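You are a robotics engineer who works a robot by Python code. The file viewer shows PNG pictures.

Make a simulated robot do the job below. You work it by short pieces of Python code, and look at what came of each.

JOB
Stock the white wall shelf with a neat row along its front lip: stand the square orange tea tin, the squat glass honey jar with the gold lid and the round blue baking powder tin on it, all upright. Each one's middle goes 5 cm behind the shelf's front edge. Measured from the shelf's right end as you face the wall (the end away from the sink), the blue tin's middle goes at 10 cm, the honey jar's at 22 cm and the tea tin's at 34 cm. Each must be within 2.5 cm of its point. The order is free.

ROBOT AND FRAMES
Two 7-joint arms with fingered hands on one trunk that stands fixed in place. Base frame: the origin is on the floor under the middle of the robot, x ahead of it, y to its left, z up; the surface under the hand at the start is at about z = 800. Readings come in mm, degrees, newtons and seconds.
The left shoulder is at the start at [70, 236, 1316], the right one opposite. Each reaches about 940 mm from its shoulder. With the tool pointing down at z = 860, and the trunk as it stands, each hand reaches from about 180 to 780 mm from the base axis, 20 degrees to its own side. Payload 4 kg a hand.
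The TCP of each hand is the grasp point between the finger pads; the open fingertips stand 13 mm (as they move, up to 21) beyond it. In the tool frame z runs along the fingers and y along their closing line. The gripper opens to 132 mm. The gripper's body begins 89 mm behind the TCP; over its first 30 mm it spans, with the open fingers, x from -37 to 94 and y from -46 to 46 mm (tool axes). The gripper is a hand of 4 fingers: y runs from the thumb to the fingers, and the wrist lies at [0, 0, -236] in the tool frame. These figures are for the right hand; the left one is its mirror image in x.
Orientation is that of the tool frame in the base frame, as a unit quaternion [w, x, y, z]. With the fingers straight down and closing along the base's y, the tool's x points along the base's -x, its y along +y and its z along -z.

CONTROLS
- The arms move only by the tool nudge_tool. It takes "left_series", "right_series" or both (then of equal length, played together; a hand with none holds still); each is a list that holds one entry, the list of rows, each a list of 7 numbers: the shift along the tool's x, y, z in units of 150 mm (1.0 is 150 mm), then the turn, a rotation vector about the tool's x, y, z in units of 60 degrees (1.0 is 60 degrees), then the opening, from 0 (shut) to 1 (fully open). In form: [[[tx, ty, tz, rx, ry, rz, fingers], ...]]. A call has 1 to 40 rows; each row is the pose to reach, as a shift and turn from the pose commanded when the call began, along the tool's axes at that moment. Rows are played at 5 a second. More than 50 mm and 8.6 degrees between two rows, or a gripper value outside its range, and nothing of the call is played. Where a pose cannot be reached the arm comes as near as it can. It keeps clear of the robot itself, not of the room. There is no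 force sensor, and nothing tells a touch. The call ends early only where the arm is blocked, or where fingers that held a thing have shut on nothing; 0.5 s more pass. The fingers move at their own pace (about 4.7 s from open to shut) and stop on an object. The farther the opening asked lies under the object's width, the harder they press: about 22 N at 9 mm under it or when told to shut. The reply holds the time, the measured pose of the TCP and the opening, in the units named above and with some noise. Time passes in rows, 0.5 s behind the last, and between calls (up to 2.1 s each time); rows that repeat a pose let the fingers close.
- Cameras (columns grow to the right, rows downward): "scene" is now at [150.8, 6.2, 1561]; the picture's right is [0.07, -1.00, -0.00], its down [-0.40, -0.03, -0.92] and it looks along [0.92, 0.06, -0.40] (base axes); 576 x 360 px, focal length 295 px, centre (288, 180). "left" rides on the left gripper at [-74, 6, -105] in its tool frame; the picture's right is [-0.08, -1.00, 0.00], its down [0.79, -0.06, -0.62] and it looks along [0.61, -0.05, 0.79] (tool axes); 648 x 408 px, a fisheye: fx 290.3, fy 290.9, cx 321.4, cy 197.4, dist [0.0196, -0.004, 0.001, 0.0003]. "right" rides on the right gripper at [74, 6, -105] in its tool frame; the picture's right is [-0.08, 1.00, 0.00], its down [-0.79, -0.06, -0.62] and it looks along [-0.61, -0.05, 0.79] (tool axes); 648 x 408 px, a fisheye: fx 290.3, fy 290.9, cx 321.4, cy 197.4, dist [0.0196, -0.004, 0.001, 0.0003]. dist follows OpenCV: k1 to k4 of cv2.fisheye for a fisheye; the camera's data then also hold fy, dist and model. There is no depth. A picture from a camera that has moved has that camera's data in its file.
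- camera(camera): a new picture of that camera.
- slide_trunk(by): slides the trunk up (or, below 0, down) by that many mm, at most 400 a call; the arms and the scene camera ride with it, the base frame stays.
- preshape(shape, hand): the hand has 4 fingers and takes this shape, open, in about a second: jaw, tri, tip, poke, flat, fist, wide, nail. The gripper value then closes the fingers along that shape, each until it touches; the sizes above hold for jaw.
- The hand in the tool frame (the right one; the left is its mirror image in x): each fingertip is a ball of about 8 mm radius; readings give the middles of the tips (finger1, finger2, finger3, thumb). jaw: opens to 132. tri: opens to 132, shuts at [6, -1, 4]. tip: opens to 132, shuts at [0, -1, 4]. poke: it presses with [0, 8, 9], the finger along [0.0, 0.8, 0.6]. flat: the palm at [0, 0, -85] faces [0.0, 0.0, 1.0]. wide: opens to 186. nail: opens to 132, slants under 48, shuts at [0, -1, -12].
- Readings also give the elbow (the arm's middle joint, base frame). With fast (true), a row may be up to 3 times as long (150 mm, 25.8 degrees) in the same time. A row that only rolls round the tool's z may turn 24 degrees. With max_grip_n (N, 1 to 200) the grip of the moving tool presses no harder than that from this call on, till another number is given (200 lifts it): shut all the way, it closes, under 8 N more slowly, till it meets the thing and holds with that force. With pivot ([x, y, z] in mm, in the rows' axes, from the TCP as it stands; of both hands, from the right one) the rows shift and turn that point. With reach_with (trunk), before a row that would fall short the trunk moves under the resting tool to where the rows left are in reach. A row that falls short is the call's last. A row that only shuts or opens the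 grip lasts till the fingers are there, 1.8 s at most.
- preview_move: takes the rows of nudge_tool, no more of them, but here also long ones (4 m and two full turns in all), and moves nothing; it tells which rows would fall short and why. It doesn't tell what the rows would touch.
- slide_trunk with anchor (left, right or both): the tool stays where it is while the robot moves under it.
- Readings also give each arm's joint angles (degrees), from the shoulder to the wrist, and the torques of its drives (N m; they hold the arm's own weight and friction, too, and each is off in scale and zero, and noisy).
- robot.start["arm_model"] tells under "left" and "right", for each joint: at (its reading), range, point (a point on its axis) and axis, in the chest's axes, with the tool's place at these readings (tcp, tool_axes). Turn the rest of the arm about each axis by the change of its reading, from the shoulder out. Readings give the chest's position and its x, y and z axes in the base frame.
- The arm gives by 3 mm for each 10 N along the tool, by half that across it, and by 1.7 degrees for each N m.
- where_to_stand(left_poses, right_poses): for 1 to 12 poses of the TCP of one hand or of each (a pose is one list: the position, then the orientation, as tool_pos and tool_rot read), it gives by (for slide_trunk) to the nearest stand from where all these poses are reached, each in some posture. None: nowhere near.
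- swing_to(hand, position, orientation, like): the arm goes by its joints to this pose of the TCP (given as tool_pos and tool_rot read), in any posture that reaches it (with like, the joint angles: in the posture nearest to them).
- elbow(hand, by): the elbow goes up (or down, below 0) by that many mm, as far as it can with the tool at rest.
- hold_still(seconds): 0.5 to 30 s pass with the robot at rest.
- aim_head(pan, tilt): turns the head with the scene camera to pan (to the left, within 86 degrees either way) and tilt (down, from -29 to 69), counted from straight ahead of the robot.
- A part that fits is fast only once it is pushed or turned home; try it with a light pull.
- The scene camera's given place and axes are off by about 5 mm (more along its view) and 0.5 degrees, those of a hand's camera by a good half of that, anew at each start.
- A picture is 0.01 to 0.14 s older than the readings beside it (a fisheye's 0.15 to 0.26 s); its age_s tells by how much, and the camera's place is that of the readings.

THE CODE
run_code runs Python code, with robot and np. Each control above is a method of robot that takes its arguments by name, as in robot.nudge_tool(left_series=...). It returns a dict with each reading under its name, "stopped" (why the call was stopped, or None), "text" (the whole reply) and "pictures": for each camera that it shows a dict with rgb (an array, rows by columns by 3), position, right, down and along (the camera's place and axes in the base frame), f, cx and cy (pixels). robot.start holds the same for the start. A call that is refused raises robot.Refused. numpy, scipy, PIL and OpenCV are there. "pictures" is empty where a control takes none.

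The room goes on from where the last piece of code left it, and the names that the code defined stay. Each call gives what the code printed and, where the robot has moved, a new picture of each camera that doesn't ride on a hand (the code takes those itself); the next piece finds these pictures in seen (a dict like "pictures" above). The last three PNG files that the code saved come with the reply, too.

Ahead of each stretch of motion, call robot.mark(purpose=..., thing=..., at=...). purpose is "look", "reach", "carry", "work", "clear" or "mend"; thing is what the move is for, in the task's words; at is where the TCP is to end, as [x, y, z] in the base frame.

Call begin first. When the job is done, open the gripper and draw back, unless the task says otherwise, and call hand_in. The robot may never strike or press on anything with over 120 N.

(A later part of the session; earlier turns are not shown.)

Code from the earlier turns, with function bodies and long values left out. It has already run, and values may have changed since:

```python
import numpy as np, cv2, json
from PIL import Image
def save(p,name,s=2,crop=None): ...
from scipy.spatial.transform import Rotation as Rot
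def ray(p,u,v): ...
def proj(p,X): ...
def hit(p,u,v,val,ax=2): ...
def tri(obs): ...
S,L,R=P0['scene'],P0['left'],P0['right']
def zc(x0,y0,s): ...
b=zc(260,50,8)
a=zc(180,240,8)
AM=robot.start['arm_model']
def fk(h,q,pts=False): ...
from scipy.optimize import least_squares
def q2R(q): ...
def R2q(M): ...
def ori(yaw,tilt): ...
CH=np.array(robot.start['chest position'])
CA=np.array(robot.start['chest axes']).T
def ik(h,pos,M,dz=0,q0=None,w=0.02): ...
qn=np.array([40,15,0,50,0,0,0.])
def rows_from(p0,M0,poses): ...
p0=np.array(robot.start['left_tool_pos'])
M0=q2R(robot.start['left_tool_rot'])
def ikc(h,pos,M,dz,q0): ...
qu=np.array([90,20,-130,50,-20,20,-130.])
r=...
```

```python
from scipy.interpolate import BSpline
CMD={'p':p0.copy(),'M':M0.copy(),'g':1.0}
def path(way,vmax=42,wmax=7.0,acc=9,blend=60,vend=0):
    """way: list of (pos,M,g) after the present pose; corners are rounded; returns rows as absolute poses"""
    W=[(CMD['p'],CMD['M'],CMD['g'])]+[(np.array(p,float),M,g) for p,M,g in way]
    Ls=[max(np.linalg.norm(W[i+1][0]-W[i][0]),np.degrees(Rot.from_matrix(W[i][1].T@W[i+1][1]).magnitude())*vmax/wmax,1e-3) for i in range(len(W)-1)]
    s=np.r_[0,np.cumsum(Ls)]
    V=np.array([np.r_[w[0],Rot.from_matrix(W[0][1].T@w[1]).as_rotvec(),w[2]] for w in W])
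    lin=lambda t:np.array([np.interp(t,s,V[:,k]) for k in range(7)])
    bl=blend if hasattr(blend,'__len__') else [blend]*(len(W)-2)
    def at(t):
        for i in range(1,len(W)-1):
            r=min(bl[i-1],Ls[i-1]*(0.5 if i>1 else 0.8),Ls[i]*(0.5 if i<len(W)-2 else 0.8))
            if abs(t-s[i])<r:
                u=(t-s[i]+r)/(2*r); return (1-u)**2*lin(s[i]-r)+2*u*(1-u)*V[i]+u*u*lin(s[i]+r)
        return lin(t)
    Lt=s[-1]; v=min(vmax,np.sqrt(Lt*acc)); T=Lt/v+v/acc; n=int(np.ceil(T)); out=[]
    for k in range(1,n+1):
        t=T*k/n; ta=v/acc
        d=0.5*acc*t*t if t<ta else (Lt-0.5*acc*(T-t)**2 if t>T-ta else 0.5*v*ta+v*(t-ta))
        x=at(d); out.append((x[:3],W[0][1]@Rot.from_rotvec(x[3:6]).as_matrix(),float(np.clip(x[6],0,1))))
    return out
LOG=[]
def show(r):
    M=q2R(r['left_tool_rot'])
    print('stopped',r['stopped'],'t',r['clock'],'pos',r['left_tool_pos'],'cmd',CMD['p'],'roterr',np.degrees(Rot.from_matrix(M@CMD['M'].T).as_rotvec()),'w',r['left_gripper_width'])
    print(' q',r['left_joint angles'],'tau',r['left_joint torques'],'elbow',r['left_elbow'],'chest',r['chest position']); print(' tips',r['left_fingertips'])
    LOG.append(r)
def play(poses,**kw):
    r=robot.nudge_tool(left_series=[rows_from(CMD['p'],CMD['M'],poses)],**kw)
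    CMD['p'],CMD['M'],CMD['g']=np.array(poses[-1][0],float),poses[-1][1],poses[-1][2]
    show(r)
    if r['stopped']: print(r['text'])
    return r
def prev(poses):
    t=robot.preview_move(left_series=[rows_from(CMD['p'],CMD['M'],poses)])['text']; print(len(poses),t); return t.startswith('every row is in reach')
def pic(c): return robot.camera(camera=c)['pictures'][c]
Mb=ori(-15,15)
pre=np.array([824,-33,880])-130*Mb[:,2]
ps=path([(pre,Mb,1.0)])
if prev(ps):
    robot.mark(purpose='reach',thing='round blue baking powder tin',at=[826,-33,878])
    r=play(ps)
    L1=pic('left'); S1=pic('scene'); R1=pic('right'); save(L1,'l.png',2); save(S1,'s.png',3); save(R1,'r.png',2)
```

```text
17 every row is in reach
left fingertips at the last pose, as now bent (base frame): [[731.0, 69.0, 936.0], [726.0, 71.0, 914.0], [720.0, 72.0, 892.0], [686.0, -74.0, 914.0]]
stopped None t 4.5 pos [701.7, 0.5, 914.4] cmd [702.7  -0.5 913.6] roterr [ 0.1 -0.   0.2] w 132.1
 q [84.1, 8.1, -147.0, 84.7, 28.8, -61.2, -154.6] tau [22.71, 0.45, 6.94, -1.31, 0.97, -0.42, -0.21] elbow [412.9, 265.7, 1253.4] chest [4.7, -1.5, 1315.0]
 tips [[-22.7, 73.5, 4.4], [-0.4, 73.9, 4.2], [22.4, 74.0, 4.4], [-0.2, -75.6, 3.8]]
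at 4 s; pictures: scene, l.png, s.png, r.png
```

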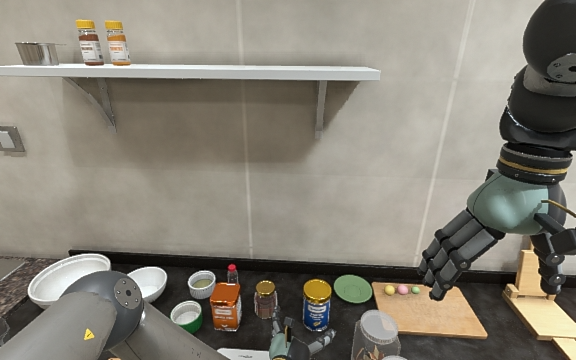

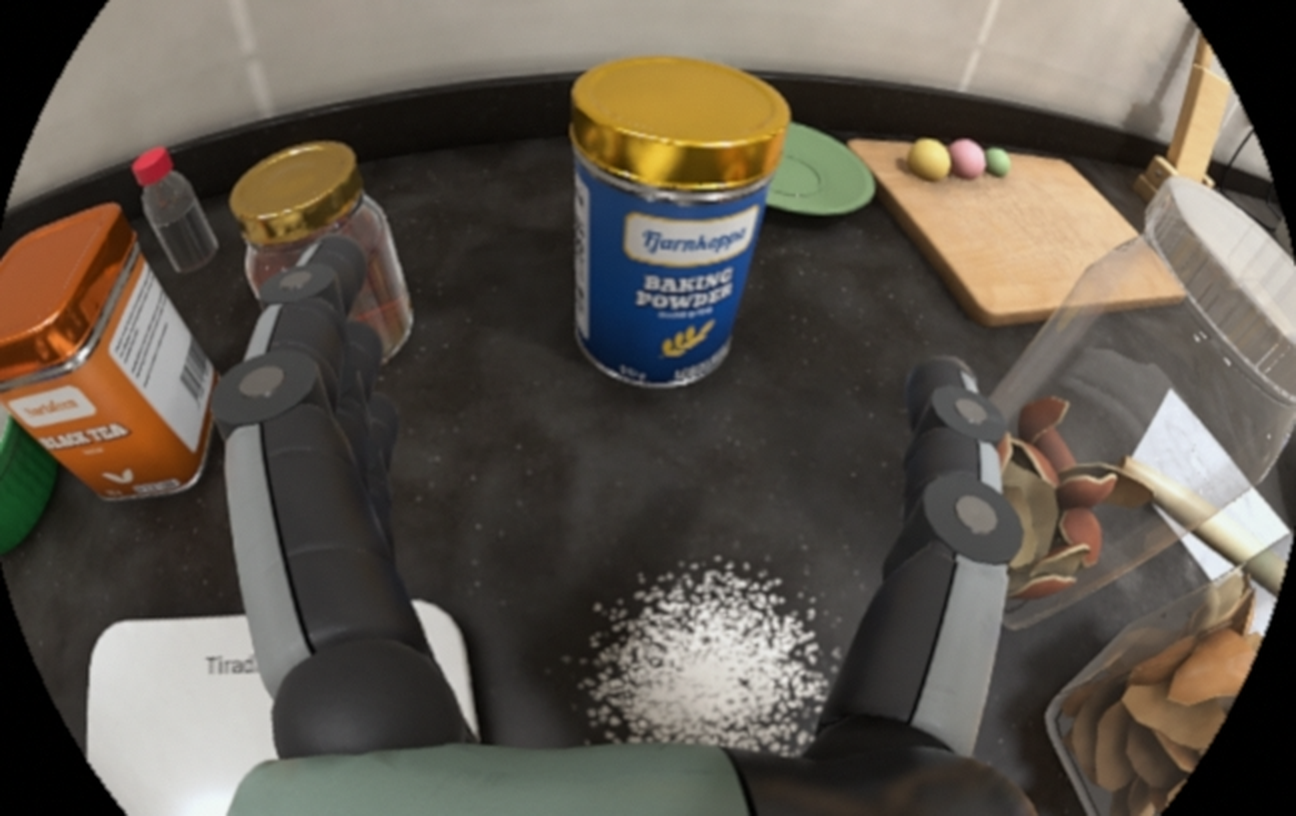

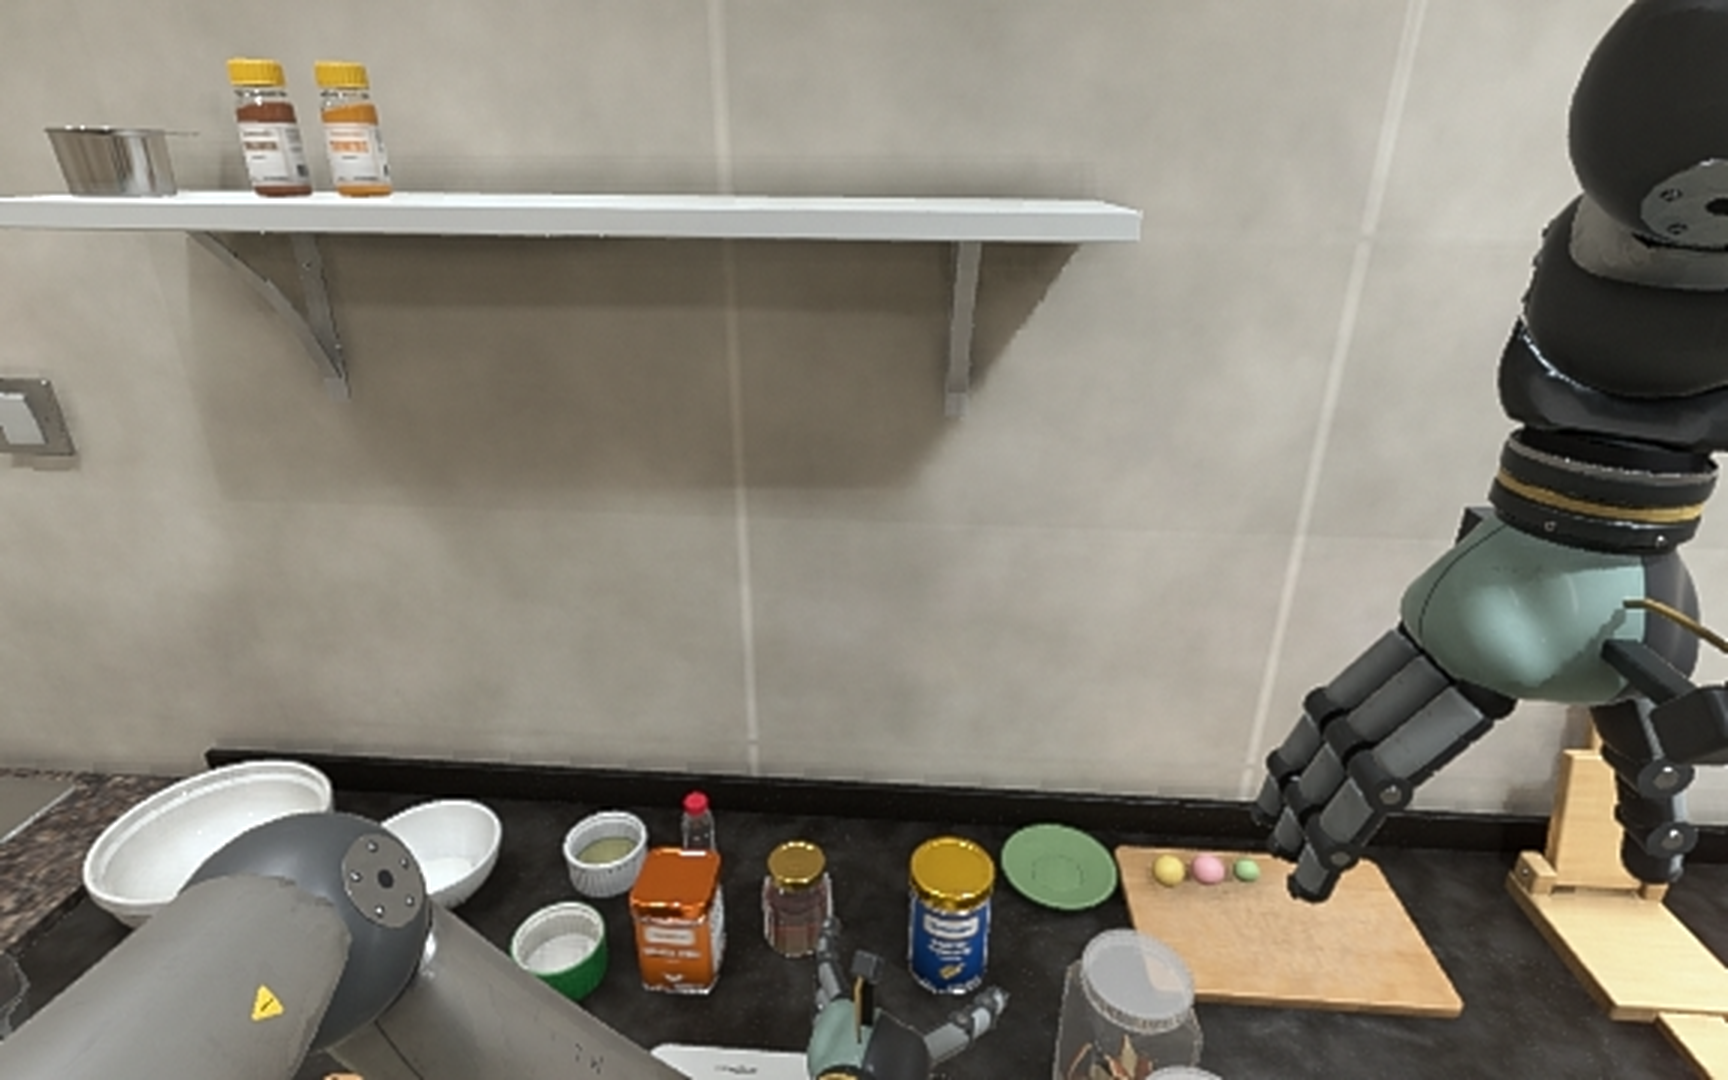

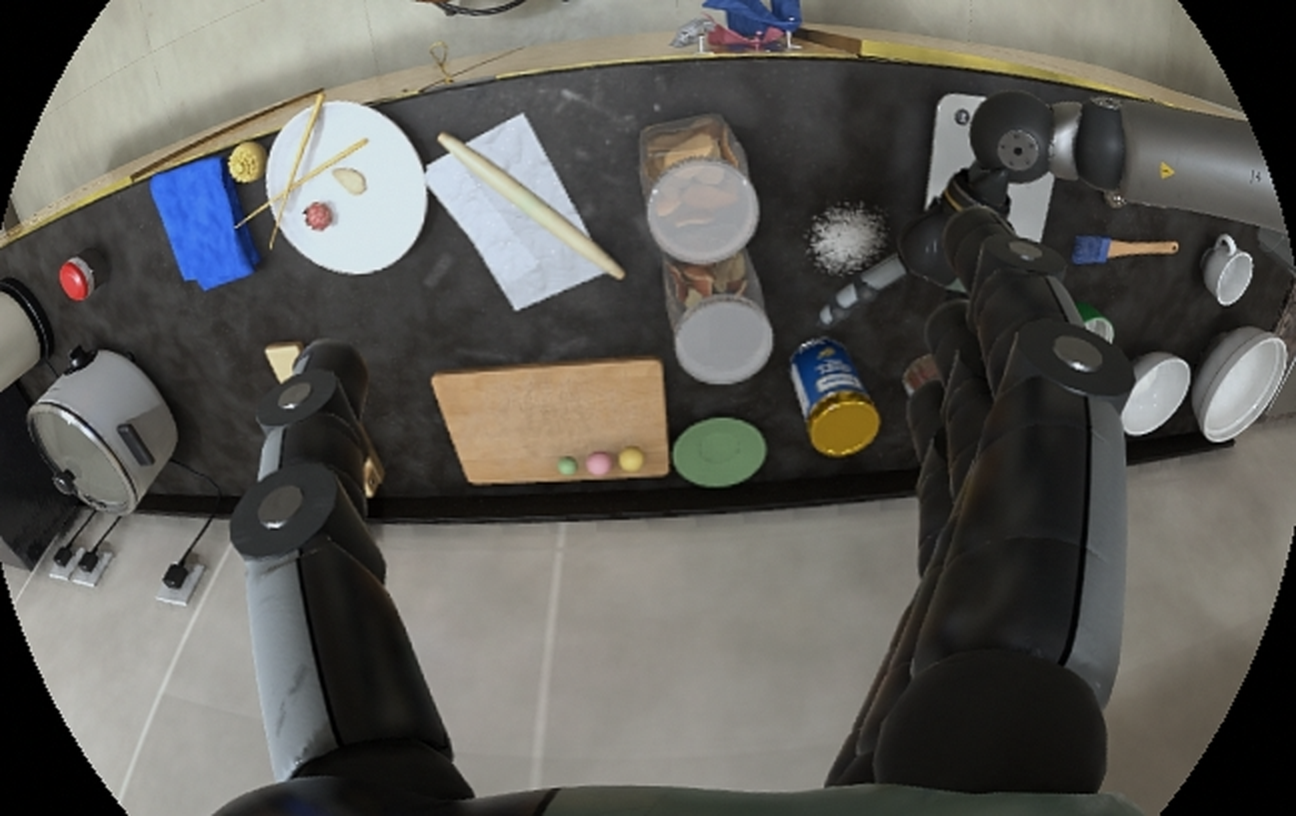

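```python
print('blue lid',tri([(S,*a(1100,392)),(L1,681/2,101/2),(R,843/2,428/2)]))
print('honey lid',tri([(S,*a(686,378)),(L1,294/2,180/2)]))
print('red cap',tri([(S,*a(417,210)),(L1,151/2,157/2)]))
print('yellow',tri([(S,1168/3,870/3),(L1,929/2,159/2),(R,631/2,459/2)]))
print('green',tri([(S,1246/3,870/3),(L1,997/2,162/2),(R,568/2,466/2)]))
print('salt',tri([(R,846/2,238/2),(L,886/2,50/2),(L1,708/2,672/2)]))
print('tea front right bottom',tri([(S,*a(455,724)),(L1,188/2,490/2)]))
print('tea back right top',tri([(S,*a(480,350)),(L1,115/2,204/2)]))
print('grout at backsplash',tri([(S,*a(571,153)),(L1,268/2,119/2)]))
print('grout2 at backsplash',tri([(S,1246/3,801/3),(L1,966/2,89/2),(R,559/2,521/2)]))
def overlay(p,curves,name,s=3,crop=None):
    im=p['rgb']; x0=y0=0
    if crop: x0,y0,x1,y1=crop; im=im[y0:y1,x0:x1]
    im=np.array(Image.fromarray(im).resize((im.shape[1]*s,im.shape[0]*s),Image.LANCZOS))
    for c in curves:
        for X in c:
            u,v=(proj(p,X)-[x0,y0])*s
            if abs(u)<1e4 and abs(v)<1e4: cv2.circle(im,(int(round(u)),int(round(v))),1,(0,255,0),-1)
    Image.fromarray(im).save(name)
def circ(x,y,z,r,n=60): return [(x+r*np.cos(t),y+r*np.sin(t),z) for t in np.linspace(0,2*np.pi,n,endpoint=False)]
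save(L1,'a.png',6,(260,15,420,205)); save(L1,'b.png',6,(0,55,220,270))
```

```text
blue lid (array([821.6, -37.9, 923.8]), [4.9, 5.0, 2.3])
honey lid (array([865.4, 124.9, 881.8]), [2.9, 2.9])
red cap (array([969.3, 259.9, 870.4]), [2.1, 2.1])
yellow (array([ 937.1, -286.9,  829.5]), [7.5, 3.2, 6.0])
green (array([ 945.3, -375.2,  827.9]), [7.7, 3.1, 6.7])
salt (array([649.4, -20. , 800.4]), [1.9, 0.9, 1.6])
tea front right bottom (array([769. , 203.2, 794.4]), [2.3, 2.3])
tea back right top (array([844.9, 203.4, 907.2]), [0.2, 0.2])
grout at backsplash (array([1054.2,  206.4,  838.1]), [4.4, 4.4])
grout2 at backsplash (array([1034.7, -400.2,  853.1]), [8.9, 2.0, 7.3])
at 4 s; pictures: a.png, b.png
```

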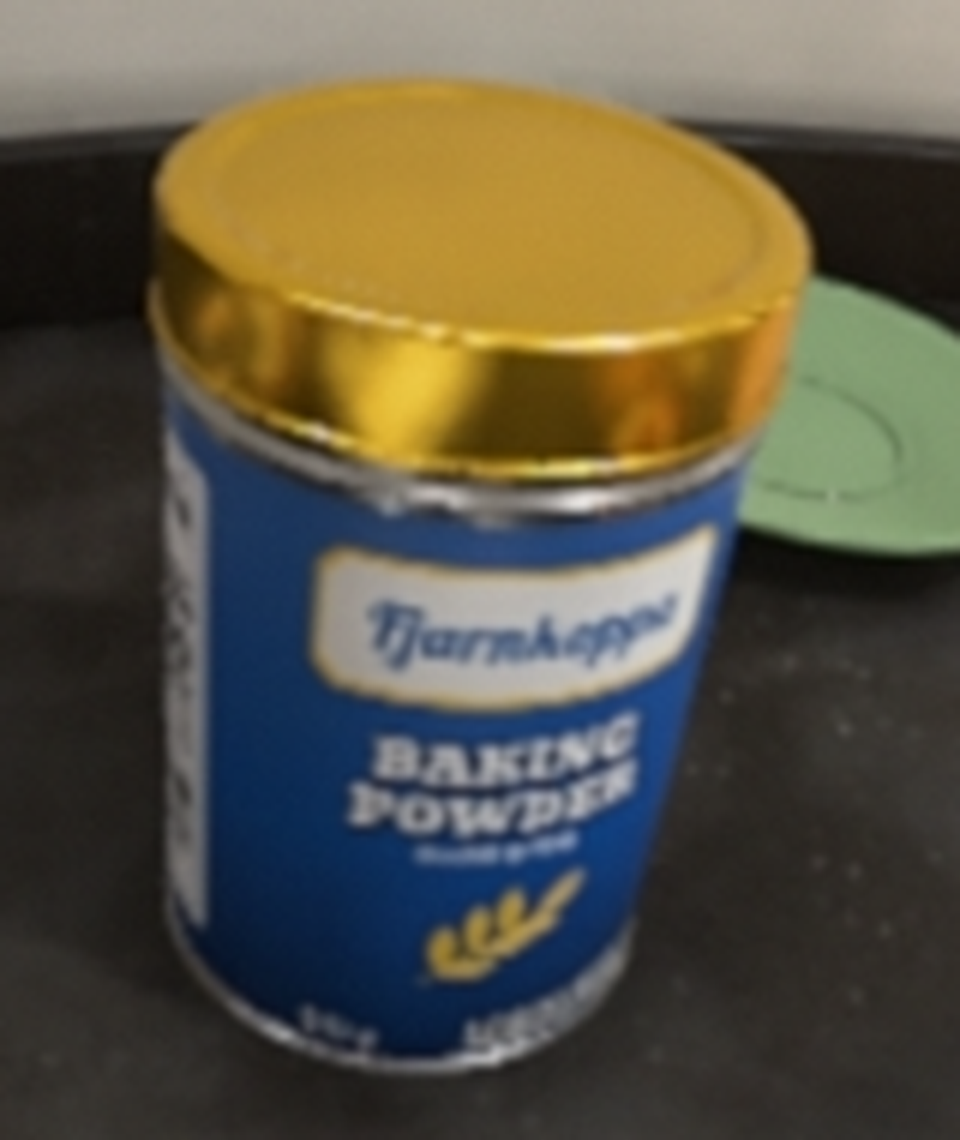

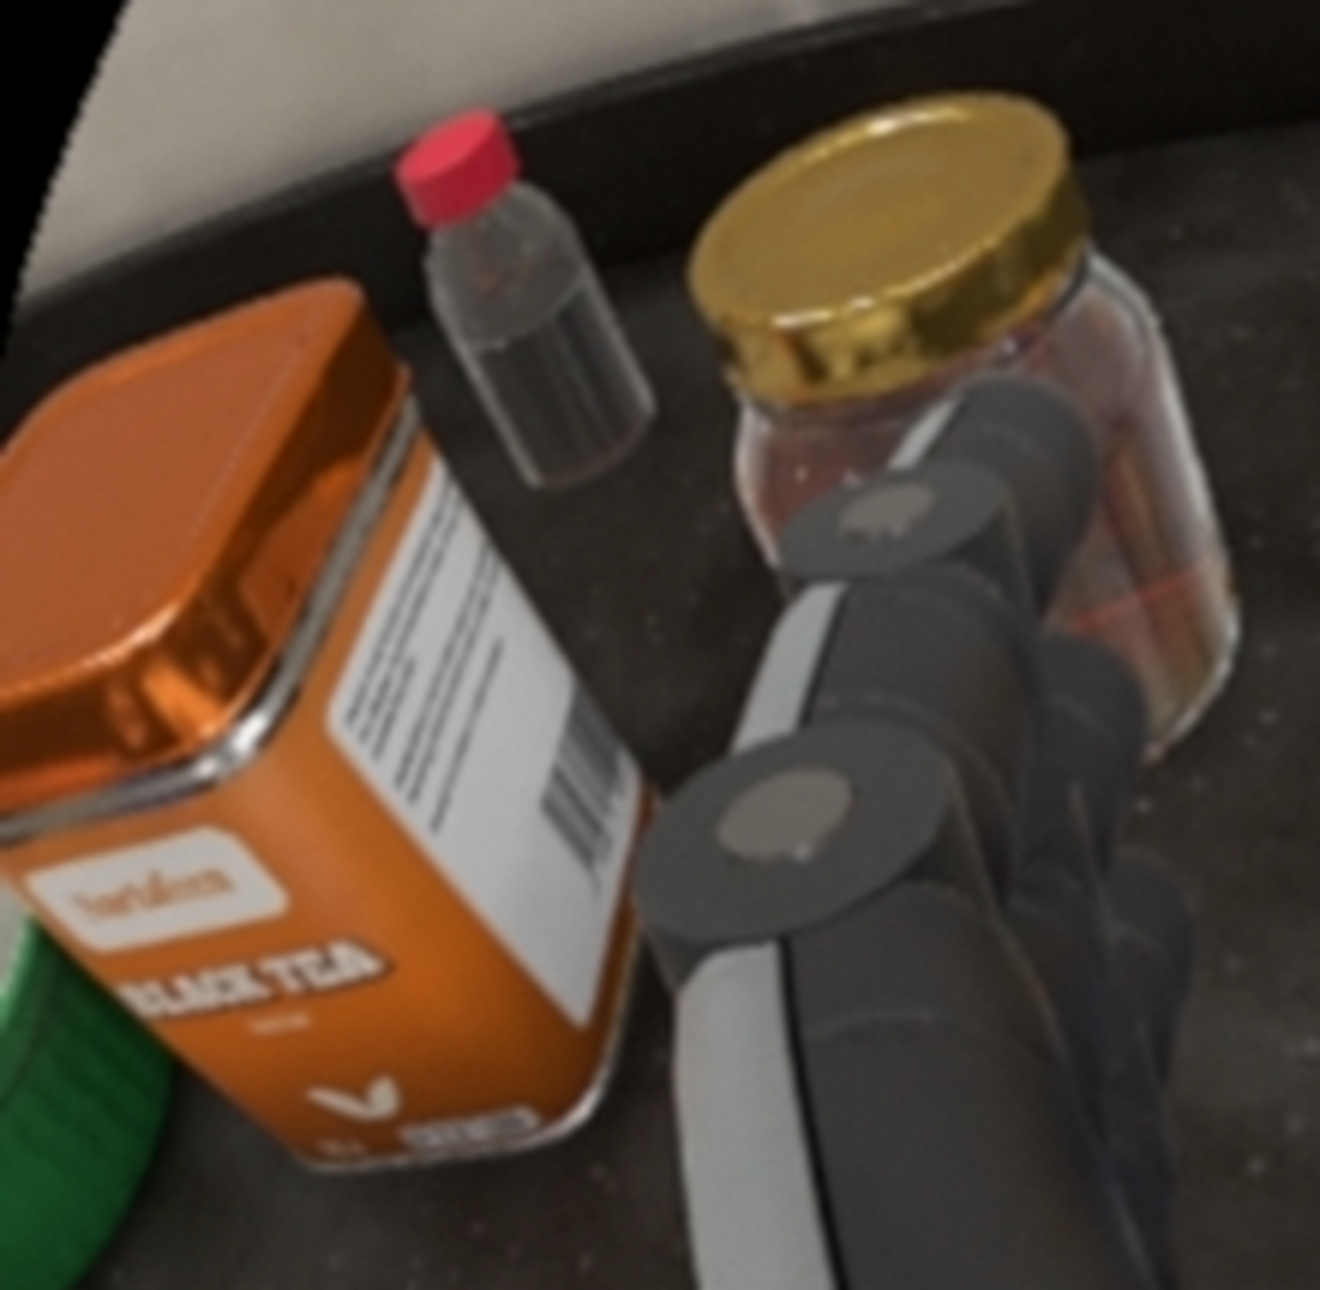

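```python
def corr(p,c):
    A=np.array([p['right'],p['down'],p['along']]).T; U,_,Vt=np.linalg.svd(A); A=U@Vt
    B=A@Rot.from_rotvec(np.radians(c[3:])).as_matrix()
    q=dict(p); q['position']=p['position']+A@c[:3]; q['right'],q['down'],q['along']=B.T; return q
PIC={'S':(S,0),'L':(L,1),'R':(R,2),'L1':(L1,1),'S1':(S1,0),'R1':(R1,2)}
la=zc(260,15,6); lb=zc(0,55,6)
PTS={'red':[('S',*a(417,210)),('L1',*lb(455,145))],
'yellow':[('S',1168/3,870/3),('L1',929/2,159/2),('R',631/2,459/2)],
'pink':[('S',1208/3,869/3),('L1',967/2,158/2),('R',598/2,463/2)],
'green':[('S',1246/3,870/3),('L1',997/2,162/2),('R',568/2,466/2)],
'salt':[('R',846/2,238/2),('L',886/2,50/2),('L1',708/2,672/2)],
'btn':[('R',962/2,117/2),('L',768/2,170/2)],
'g1':[('S',*a(571,153)),('L1',268/2,119/2)],
'g2':[('S',1246/3,801/3),('L1',966/2,89/2),('R',559/2,521/2)],
'jar1':[('S',1138/3,972/3),('R',724/2,343/2),('L',1103/2,99/2)],
'logo':[('S',*a(1097,548)),('L1',*la(525,640))],
}
CIRC={'btop':[('L1',*la(*q)) for q in [(158,190),(230,108),(410,78),(600,105),(750,175),(811,260),(750,322),(600,346),(440,335),(290,298)]]+[('S',*a(*q)) for q in [(988,385),(1100,312),(1213,400),(1110,470)]],
'bbot':[('L1',*la(*q)) for q in [(170,925),(215,1000),(300,1050),(420,1073),(540,1048),(610,995)]]+[('S',*a(*q)) for q in [(1020,708),(1090,732),(1160,710)]],
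'htop':[('L1',*lb(*q)) for q in [(690,270),(740,185),(850,118),(980,92),(1062,130),(1030,205),(920,283),(800,320)]]+[('S',*a(*q)) for q in [(610,380),(690,322),(762,378),(680,432)]]}
KNOWN=[]
def unpack(x):
    return x[:18].reshape(3,6),x[18:28],x[28:].reshape(-1,3)
def res(x):
    C,o,X=unpack(x); P={k:corr(p,C[i]) for k,(p,i) in PIC.items()}
    r=list(C[0]/[4,4,7,.4,.4,.4])+list(C[1]/[2.5,2.5,4,.25,.25,.25])+list(C[2]/[2.5,2.5,4,.25,.25,.25])
    for (n,obs),Xi in zip(PTS.items(),X):
        for k,u,v in obs: r+=list((proj(P[k],Xi)-[u,v])/0.6)
    for k,u,v,Xi in KNOWN: r+=list((proj(P[k],Xi)-[u,v])/0.7)
    cs={'btop':(o[0],o[1],o[2],o[3]),'bbot':(o[0],o[1],o[4],o[5]),'htop':tuple(o[6:10])}
    for n,obs in CIRC.items():
        cx,cy,z,rad=cs[n]
        for k,u,v in obs:
            H=hit(P[k],u,v,z); d=H[:2]-[cx,cy]; Y=np.r_[np.array([cx,cy])+d/np.linalg.norm(d)*rad,z]
            r.append(np.sign(np.linalg.norm(d)-rad)*np.linalg.norm(proj(P[k],Y)-[u,v])/0.6)
    r.append((o[3]-o[5]-1)/0.7); r.append((X[list(PTS).index('salt')][2]-o[4]-2)/2)
    return np.array(r)
x0=np.r_[np.zeros(18),822,-36,922,41,800,40,860,125,885,30,np.concatenate([tri([(PIC[k][0],u,v) for k,u,v in obs])[0] for obs in PTS.values()])]
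sol=least_squares(res,x0,loss='soft_l1'); C,o,X=unpack(sol.x)
np.set_printoptions(precision=2,suppress=True)
print(C,o,sol.cost,len(sol.fun)); print(dict(zip(PTS,X)))
sd=np.sqrt(np.diag(np.linalg.inv(sol.jac.T@sol.jac))); print(sd[:28])
def tipsW(r,h='left'): return np.array(r[h+'_tool_pos'])+np.array(r[h+'_fingertips'])@q2R(r[h+'_tool_rot']).T
def ball(p,Xc,rad=8):
    d=Xc-p['position']; d/=np.linalg.norm(d); e=np.cross(d,[0,0,1]); e/=np.linalg.norm(e); f=np.cross(d,e)
    return [Xc+rad*(np.cos(t)*e+np.sin(t)*f) for t in np.linspace(0,6.28,20)]
cv=[circ(*o[:4]),circ(o[0],o[1],o[4],o[5]),circ(*o[6:10]),circ(o[6],o[7],o[4],35)]
Lc=corr(L1,C[1]); Sc=corr(S1,C[0])
overlay(Lc,cv+[ball(Lc,t) for t in tipsW(r)],'l.png',2)
overlay(Sc,cv+[ball(Sc,t) for t in np.r_[tipsW(r),tipsW(r,'right')]],'s.png',5,(200,230,576,360))
Sc0=corr(S,C[0]); overlay(Sc0,[ball(Sc0,t) for t in tipsW(robot.start)],'a.png',8,(100,150,240,230))
```

```text
[[-0.19  1.58 -5.39  0.08  0.31 -0.72]
 [-0.5  -0.32 -2.21 -0.07 -0.09 -0.1 ]
 [-0.46  0.08  4.86  0.1  -0.    0.13]] [822.48 -42.36 925.18  41.09 796.61  40.69 841.63 115.24 900.01  28.26] 10.741153042147051 107
{'red': array([950.76, 247.92, 879.57]), 'yellow': array([ 939.51, -292.39,  828.03]), 'pink': array([ 943.4 , -337.83,  829.41]), 'green': array([ 947.7 , -381.31,  826.45]), 'salt': array([650.4 , -19.85, 798.01]), 'btn': array([497.56,  94.47, 822.73]), 'g1': array([1032.38,  195.67,  850.16]), 'g2': array([1039.05, -406.4 ,  852.02]), 'jar1': array([ 672.46, -182.91,  967.13]), 'logo': array([789.41, -43.27, 877.63])}
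[3.45 3.52 6.57 0.24 0.21 0.28 2.12 1.97 1.73 0.18 0.16 0.15 2.22 2.
 3.68 0.18 0.2  0.25 3.19 2.34 1.96 0.63 3.29 0.89 5.52 3.16 3.46 0.7 ]
at 4 s; pictures: l.png, s.png, a.png
```

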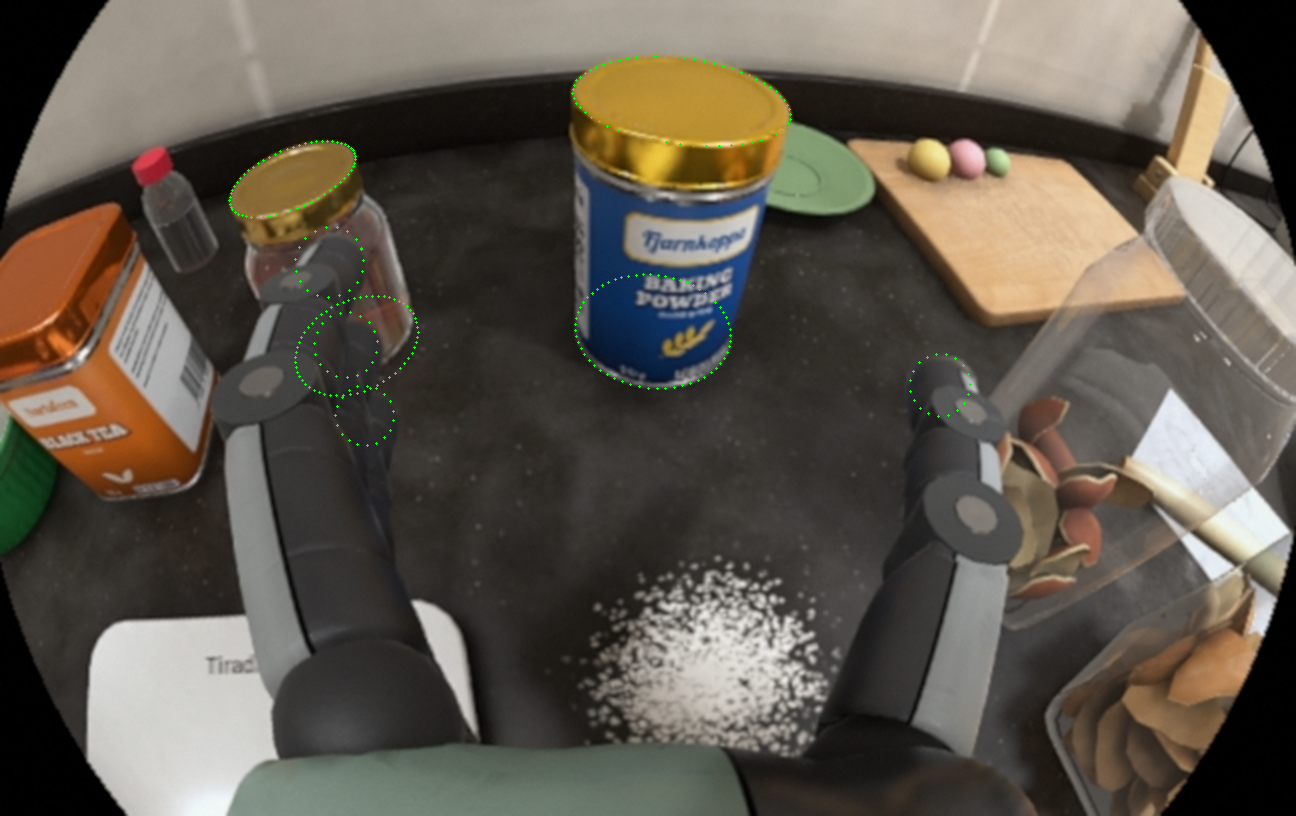

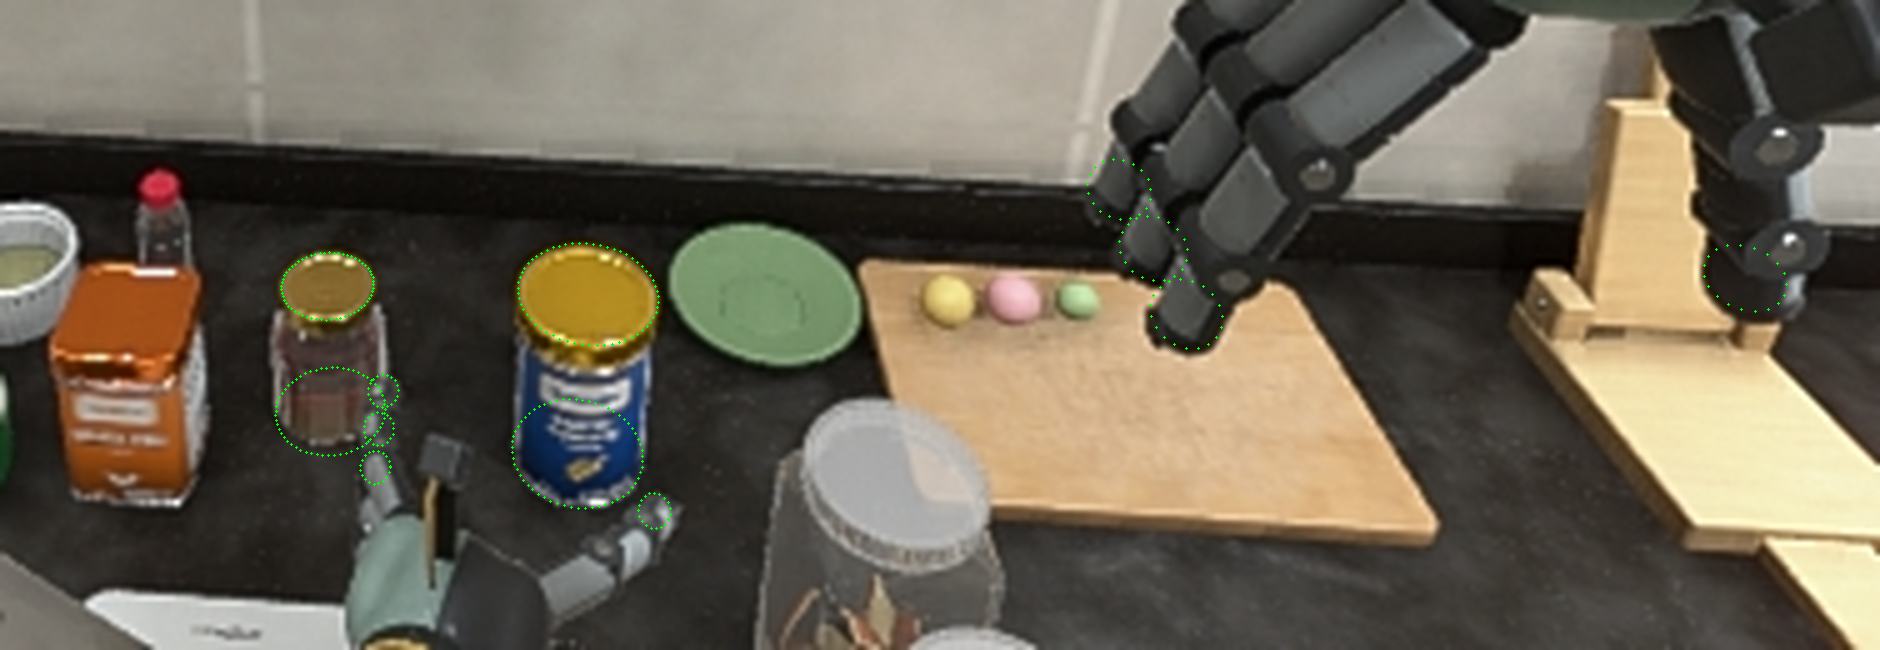

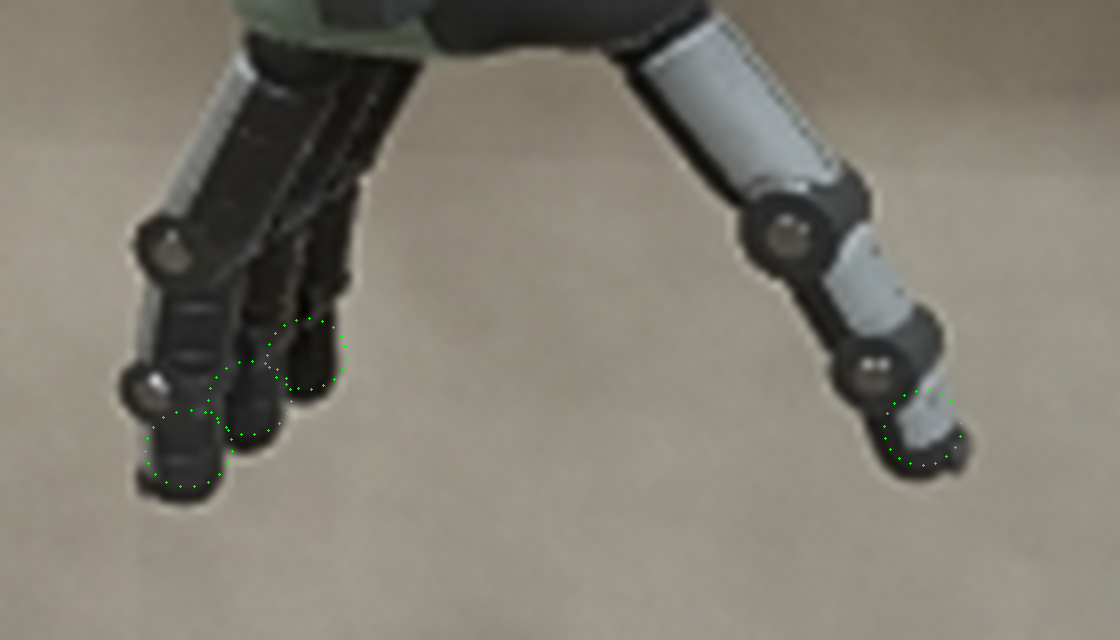

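```python
t0=tipsW(robot.start); aa=zc(100,150,8)
KNOWN=[('S',*aa(*q),t) for q,t in zip([(305,366),(247,414),(186,463),(919,442)],t0)]
r1=r
for t in tipsW(r1,'right')[2:]: KNOWN.append(('S1',*(proj(Sc,t)+[0,1.1]),t))
KNOWN.append(('S1',*(proj(Sc,tipsW(r1)[3])+[0.3,0.6]),tipsW(r1)[3]))
KNOWN.append(('L1',*(proj(Lc,tipsW(r1)[0])+[0.7,2.3]),tipsW(r1)[0]))
KNOWN.append(('L1',*(proj(Lc,tipsW(r1)[3])+[-0.5,1.5]),tipsW(r1)[3]))
sol=least_squares(res,sol.x,loss='soft_l1'); C,o,X=unpack(sol.x)
print(C,o,sol.cost,len(sol.fun)); print(dict(zip(PTS,X)))
sd=np.sqrt(np.diag(np.linalg.inv(sol.jac.T@sol.jac))); print(sd[:28])
Lc=corr(L1,C[1]); Sc=corr(S1,C[0])
for wx in (1030,1040,1050):
    B=hit(Sc,*b(835,134),wx,0); F=hit(Sc,*b(967,169),B[1],1); F2=hit(Sc,*b(967,169),B[2],2)
    print(wx,B,F,F2,hit(Sc,*b(960,246),F[0],0),hit(Sc,0,227/3,F[0],0))
print([hit(Lc,u/2,v/2,851) for u,v in [(130,168),(268,119),(450,85),(560,73),(780,71),(966,89),(1150,133)]])
```

```text
[[ 0.13 -1.34 -5.12  0.    0.33 -0.54]
 [-0.59 -1.27 -2.87 -0.11 -0.09 -0.04]
 [-0.22  0.43  5.52  0.1   0.02  0.17]] [822.54 -42.23 926.24  41.02 797.78  40.66 843.74 115.93 900.18  28.47] 11.706902189940578 125
{'red': array([952.81, 248.87, 880.09]), 'yellow': array([ 938.95, -291.79,  829.07]), 'pink': array([ 942.79, -337.16,  830.4 ]), 'green': array([ 947.01, -380.55,  827.37]), 'salt': array([650.7 , -19.63, 799.02]), 'btn': array([498.34,  94.59, 823.44]), 'g1': array([1034.61,  196.29,  850.49]), 'g2': array([1038.22, -405.73,  852.82]), 'jar1': array([ 672.89, -182.58,  967.74]), 'logo': array([788.5 , -42.69, 879.59])}
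[1.54 0.99 0.77 0.09 0.12 0.09 0.49 0.41 0.48 0.15 0.13 0.1  1.98 1.94
 2.98 0.16 0.17 0.25 2.4  0.89 1.11 0.54 2.63 0.83 3.62 1.46 2.1  0.52]
1030 [1030.   -145.52 1529.53] [ 822.88 -145.52 1529.51] [ 822.55 -145.44 1529.53] [ 822.88 -146.25 1510.17] [ 822.88  719.73 1507.73]
1040 [1040.   -147.23 1529.14] [ 830.54 -147.23 1529.12] [ 830.2  -147.15 1529.14] [ 830.54 -147.96 1509.56] [ 830.54  727.82 1507.08]
1050 [1050.   -148.93 1528.74] [ 838.19 -148.93 1528.72] [ 837.85 -148.86 1528.74] [ 838.19 -149.68 1508.94] [ 838.19  735.92 1506.44]
[array([1018.18,  315.5 ,  851.  ]), array([1033.57,  195.71,  851.  ]), array([1032.65,   57.05,  851.  ]), array([1034.62,  -22.42,  851.  ]), array([1036.78, -198.29,  851.  ]), array([1046.08, -412.89,  851.  ]), array([1047.55, -801.62,  851.  ])]
at 4 s; pictures: none, as the robot has not moved
```

```python
Mb=ori(-17,15)
gb=np.array([824.5,-42.8,868])
ps=path([(gb-60*Mb[:,2],Mb,0.92),(gb,Mb,0.82)],vmax=28,acc=8)
ps+= [(gb,Mb,0.45)]*3
if prev(ps):
    r=play(ps)
    L2=pic('left'); S2=pic('scene'); r2=r; save(L2,'l.png',2); save(S2,'s.png',6,(200,240,420,360))
```

```text
12 every row is in reach
left fingertips at the last pose, as now bent (base frame): [[856.0, 26.0, 891.0], [850.0, 28.0, 868.0], [844.0, 30.0, 846.0], [805.0, -115.0, 869.0]]
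stopped None t 9.2 pos [822.6, -41.4, 868.4] cmd [824.5 -42.8 868. ] roterr [ 0.25 -0.01  0.23] w 68.0
 q [66.8, -4.0, -136.8, 36.4, 16.6, -32.4, -148.6] tau [24.82, -3.25, 5.07, -3.88, 1.25, -0.52, -0.11] elbow [378.3, 190.7, 1159.0] chest [4.4, -1.1, 1315.8]
 tips [[-22.3, 37.8, 5.3], [0.2, 39.8, 5.1], [23.8, 42.1, 4.8], [0.4, -47.1, 2.7]]
at 9 s; pictures: scene, l.png, s.png
```

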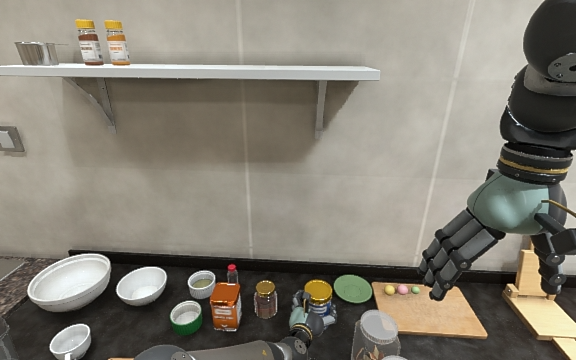

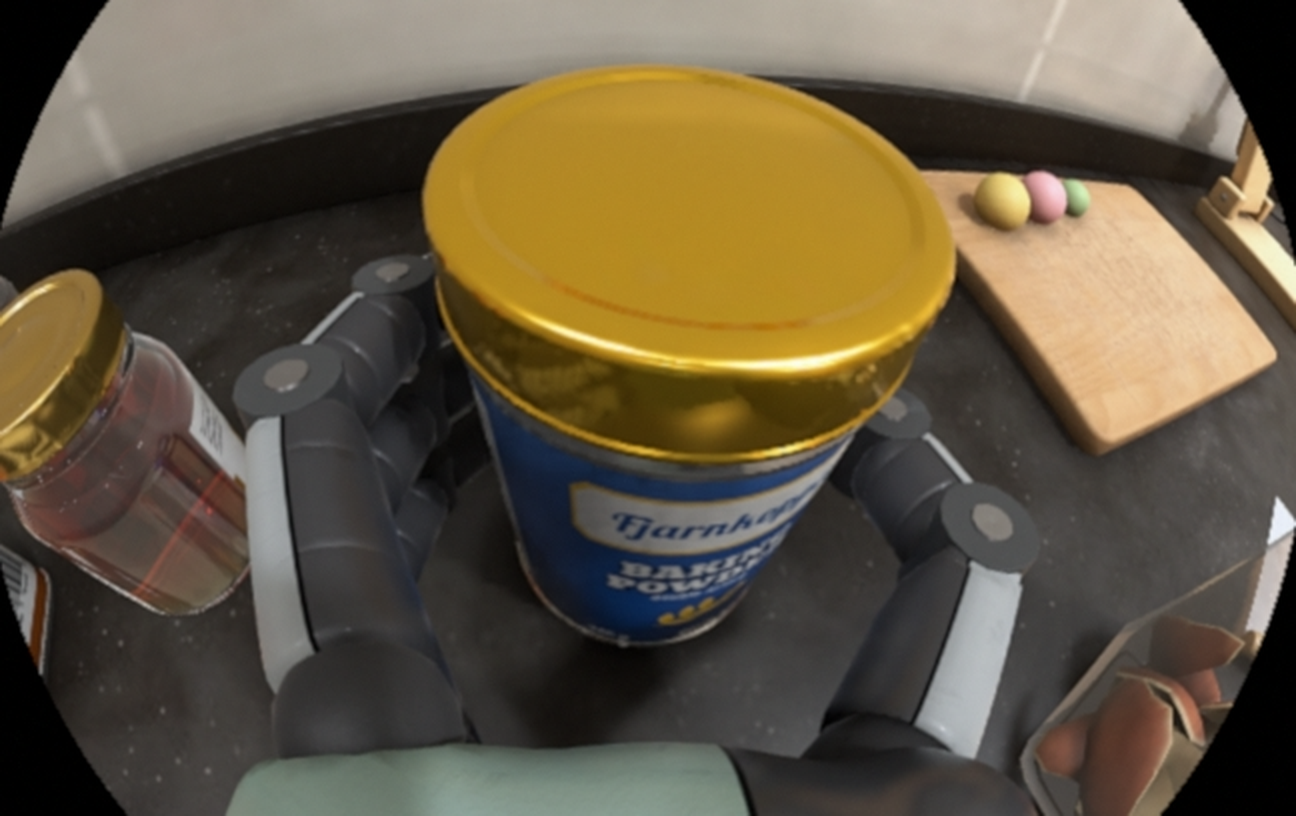

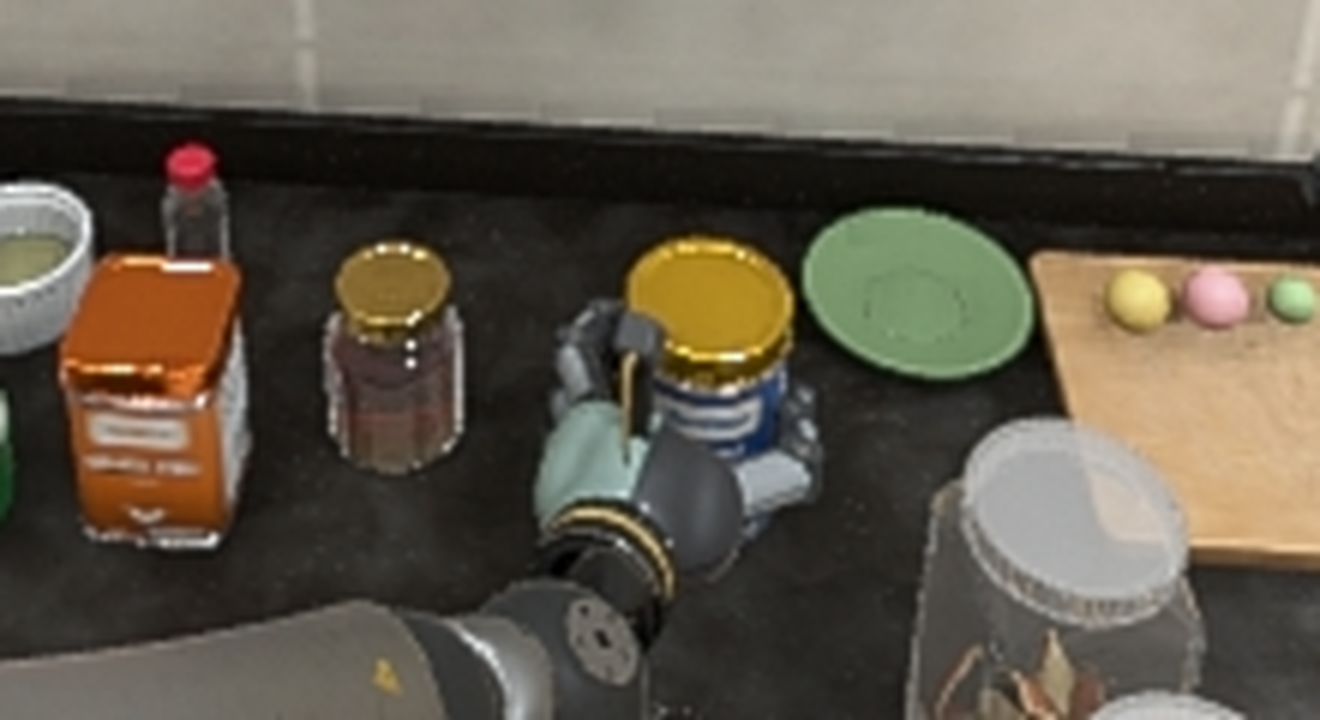

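```python
PIC['L2']=(L2,1)
PTS['yellow'].append(('L2',1002/2,201/2)); PTS['pink'].append(('L2',1042/2,197/2))
PTS['g1'].append(('L2',117/2,173/2)); PTS['g2'].append(('L2',1022/2,103/2))
CIRC['htop']+=[('L2',u/2,v/2) for u,v in [(30,288),(75,269),(100,300),(80,362),(35,408)]]
sol=least_squares(res,sol.x,loss='soft_l1'); C,o,X=unpack(sol.x)
print(C,o,sol.cost,len(sol.fun)); print(dict(zip(PTS,X)))
def fitcyl(views,x0,H,rt,rb):
    # views: list of (pic, 'top'/'bot', pts); x=[bottom centre, tilt about x, tilt about y]
    def geo(x):
        Rm=Rot.from_rotvec(np.radians([x[3],x[4],0])).as_matrix()
        return {'top':np.array(circ(0,0,H,rt,360))@Rm.T+x[:3],'bot':np.array(circ(0,0,0,rb,360))@Rm.T+x[:3]}
    def f(x):
        g=geo(x); out=[]
        for p,k,pts in views:
            U=np.array([proj(p,Y) for Y in g[k]])
            for q in pts:
                i=np.argmin(np.linalg.norm(U-q,axis=1)); t=U[(i+1)%360]-U[i-1]; t/=np.linalg.norm(t); d=q-U[i]; out.append(t[0]*d[1]-t[1]*d[0])
        return out
    s=least_squares(f,x0,diff_step=None); return s.x,np.sqrt(np.mean(s.fun**2)),geo(s.x)
L2c=corr(L2,C[1])
top=np.array([(423,205),(455,132),(540,82),(650,65),(770,85),(880,145),(940,212),(953,270),(900,338),(760,373),(620,359),(500,308)])/2
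bot=np.array([(519,560),(545,607),(590,637),(640,647),(700,636),(740,607)])/2
x,e,g=fitcyl([(L2c,'top',top),(L2c,'bot',bot)],[822,-42,798,0.1,0.1],o[2]-o[4],o[3],o[5]); print(x,e)
x,e,g=fitcyl([(L2c,'top',top),(L2c,'bot',bot)],[822,-42,798,0.1,0.1],126,40,39.3); print(x,e)
overlay(L2c,[g['top'][::4],g['bot'][::4]]+[ball(L2c,t) for t in tipsW(r2)],'l.png',2)
```

```text
[[-0.14 -3.53 -4.63 -0.27  0.36 -0.41]
 [-1.35 -3.52 -3.35 -1.09  0.16 -0.21]
 [-0.24  0.3   3.61  0.45  0.03  0.22]] [819.7  -41.38 925.78  39.94 796.83  40.1  846.01 116.96 895.92  28.39] 43.56558088484169 138
{'red': array([955.22, 250.62, 874.47]), 'yellow': array([ 934.79, -291.06,  825.94]), 'pink': array([ 939.52, -336.89,  826.43]), 'green': array([ 944.46, -380.53,  823.85]), 'salt': array([648.29, -19.61, 799.06]), 'btn': array([492.32,  93.3 , 828.75]), 'g1': array([1036.68,  196.81,  846.09]), 'g2': array([1037.99, -407.61,  844.92]), 'jar1': array([ 668.99, -182.12,  968.45]), 'logo': array([786.17, -41.96, 879.66])}
[814.5  -43.07 797.41  -0.15   1.06] 0.8248251951447175
[813.32 -42.5  800.52   0.06   1.52] 0.9188107578482267
at 9 s; pictures: l.png
```

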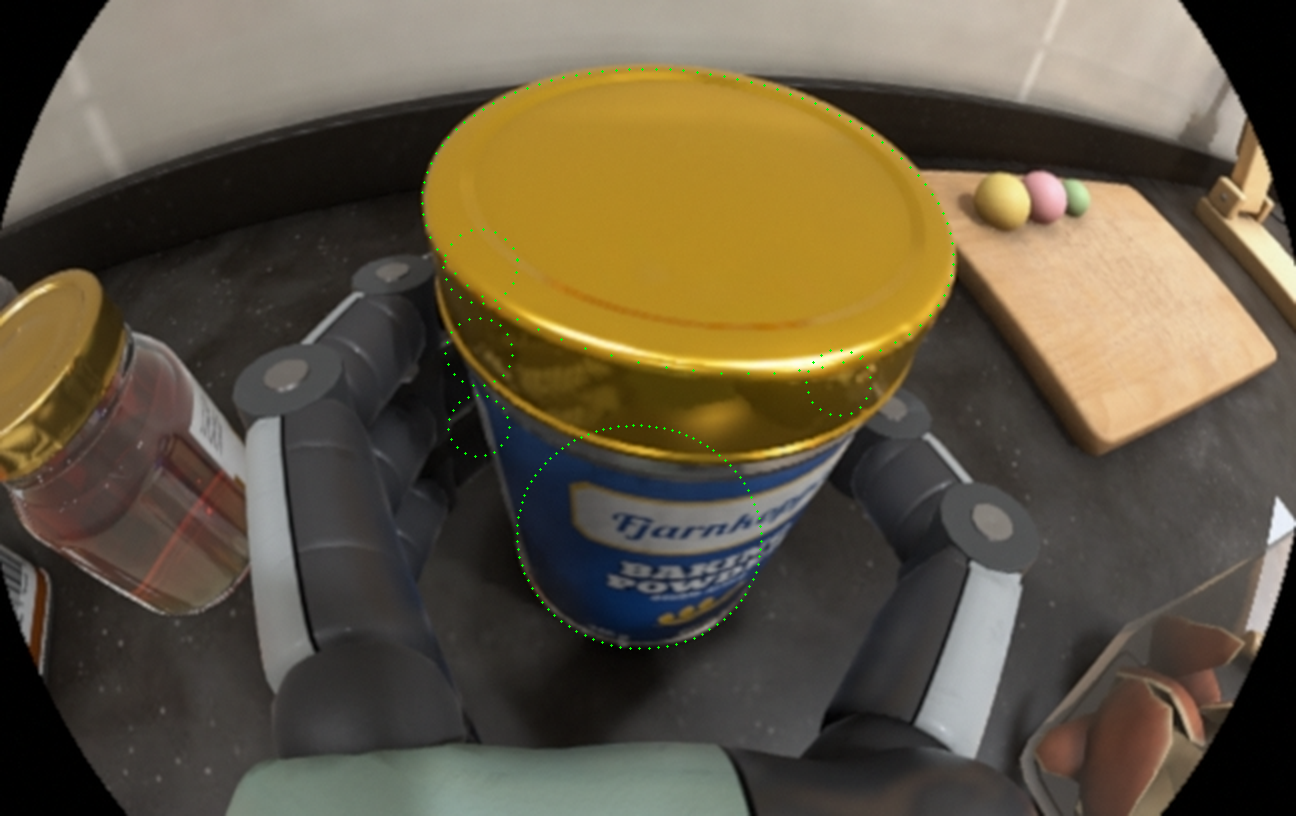

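```python
def trunk(by):
    z0=LOG[-1]['trunk travel left (down, up)'][1]
    r=robot.slide_trunk(by=by); dz=z0-r['trunk travel left (down, up)'][1]; print('dz',dz)
    CMD['p']=CMD['p']+[0,0,dz]; show(r); return r
robot.mark(purpose='carry',thing='round blue baking powder tin',at=[886,-49,1598])
r=trunk(135); r3=r
L3=pic('left'); S3=pic('scene'); R3=pic('right'); save(L3,'l.png',2); save(S3,'s.png',3); save(S3,'b.png',8,(260,100,400,200))
```

```text
dz 135.0
stopped None t 11.5 pos [823.9, -42.2, 1004.0] cmd [ 824.5  -42.8 1003. ] roterr [ 0.17 -0.09  0.33] w 68.0
 q [66.5, -3.9, -136.1, 36.2, 17.0, -32.2, -149.5] tau [27.37, -2.61, 6.06, -3.98, 1.62, -0.92, -0.19] elbow [379.0, 189.0, 1291.7] chest [6.5, -1.2, 1450.8]
 tips [[-22.3, 37.8, 5.3], [0.2, 39.8, 5.1], [23.8, 42.1, 4.8], [0.4, -47.1, 2.7]]
at 11 s; pictures: scene, l.png, s.png, b.png
```

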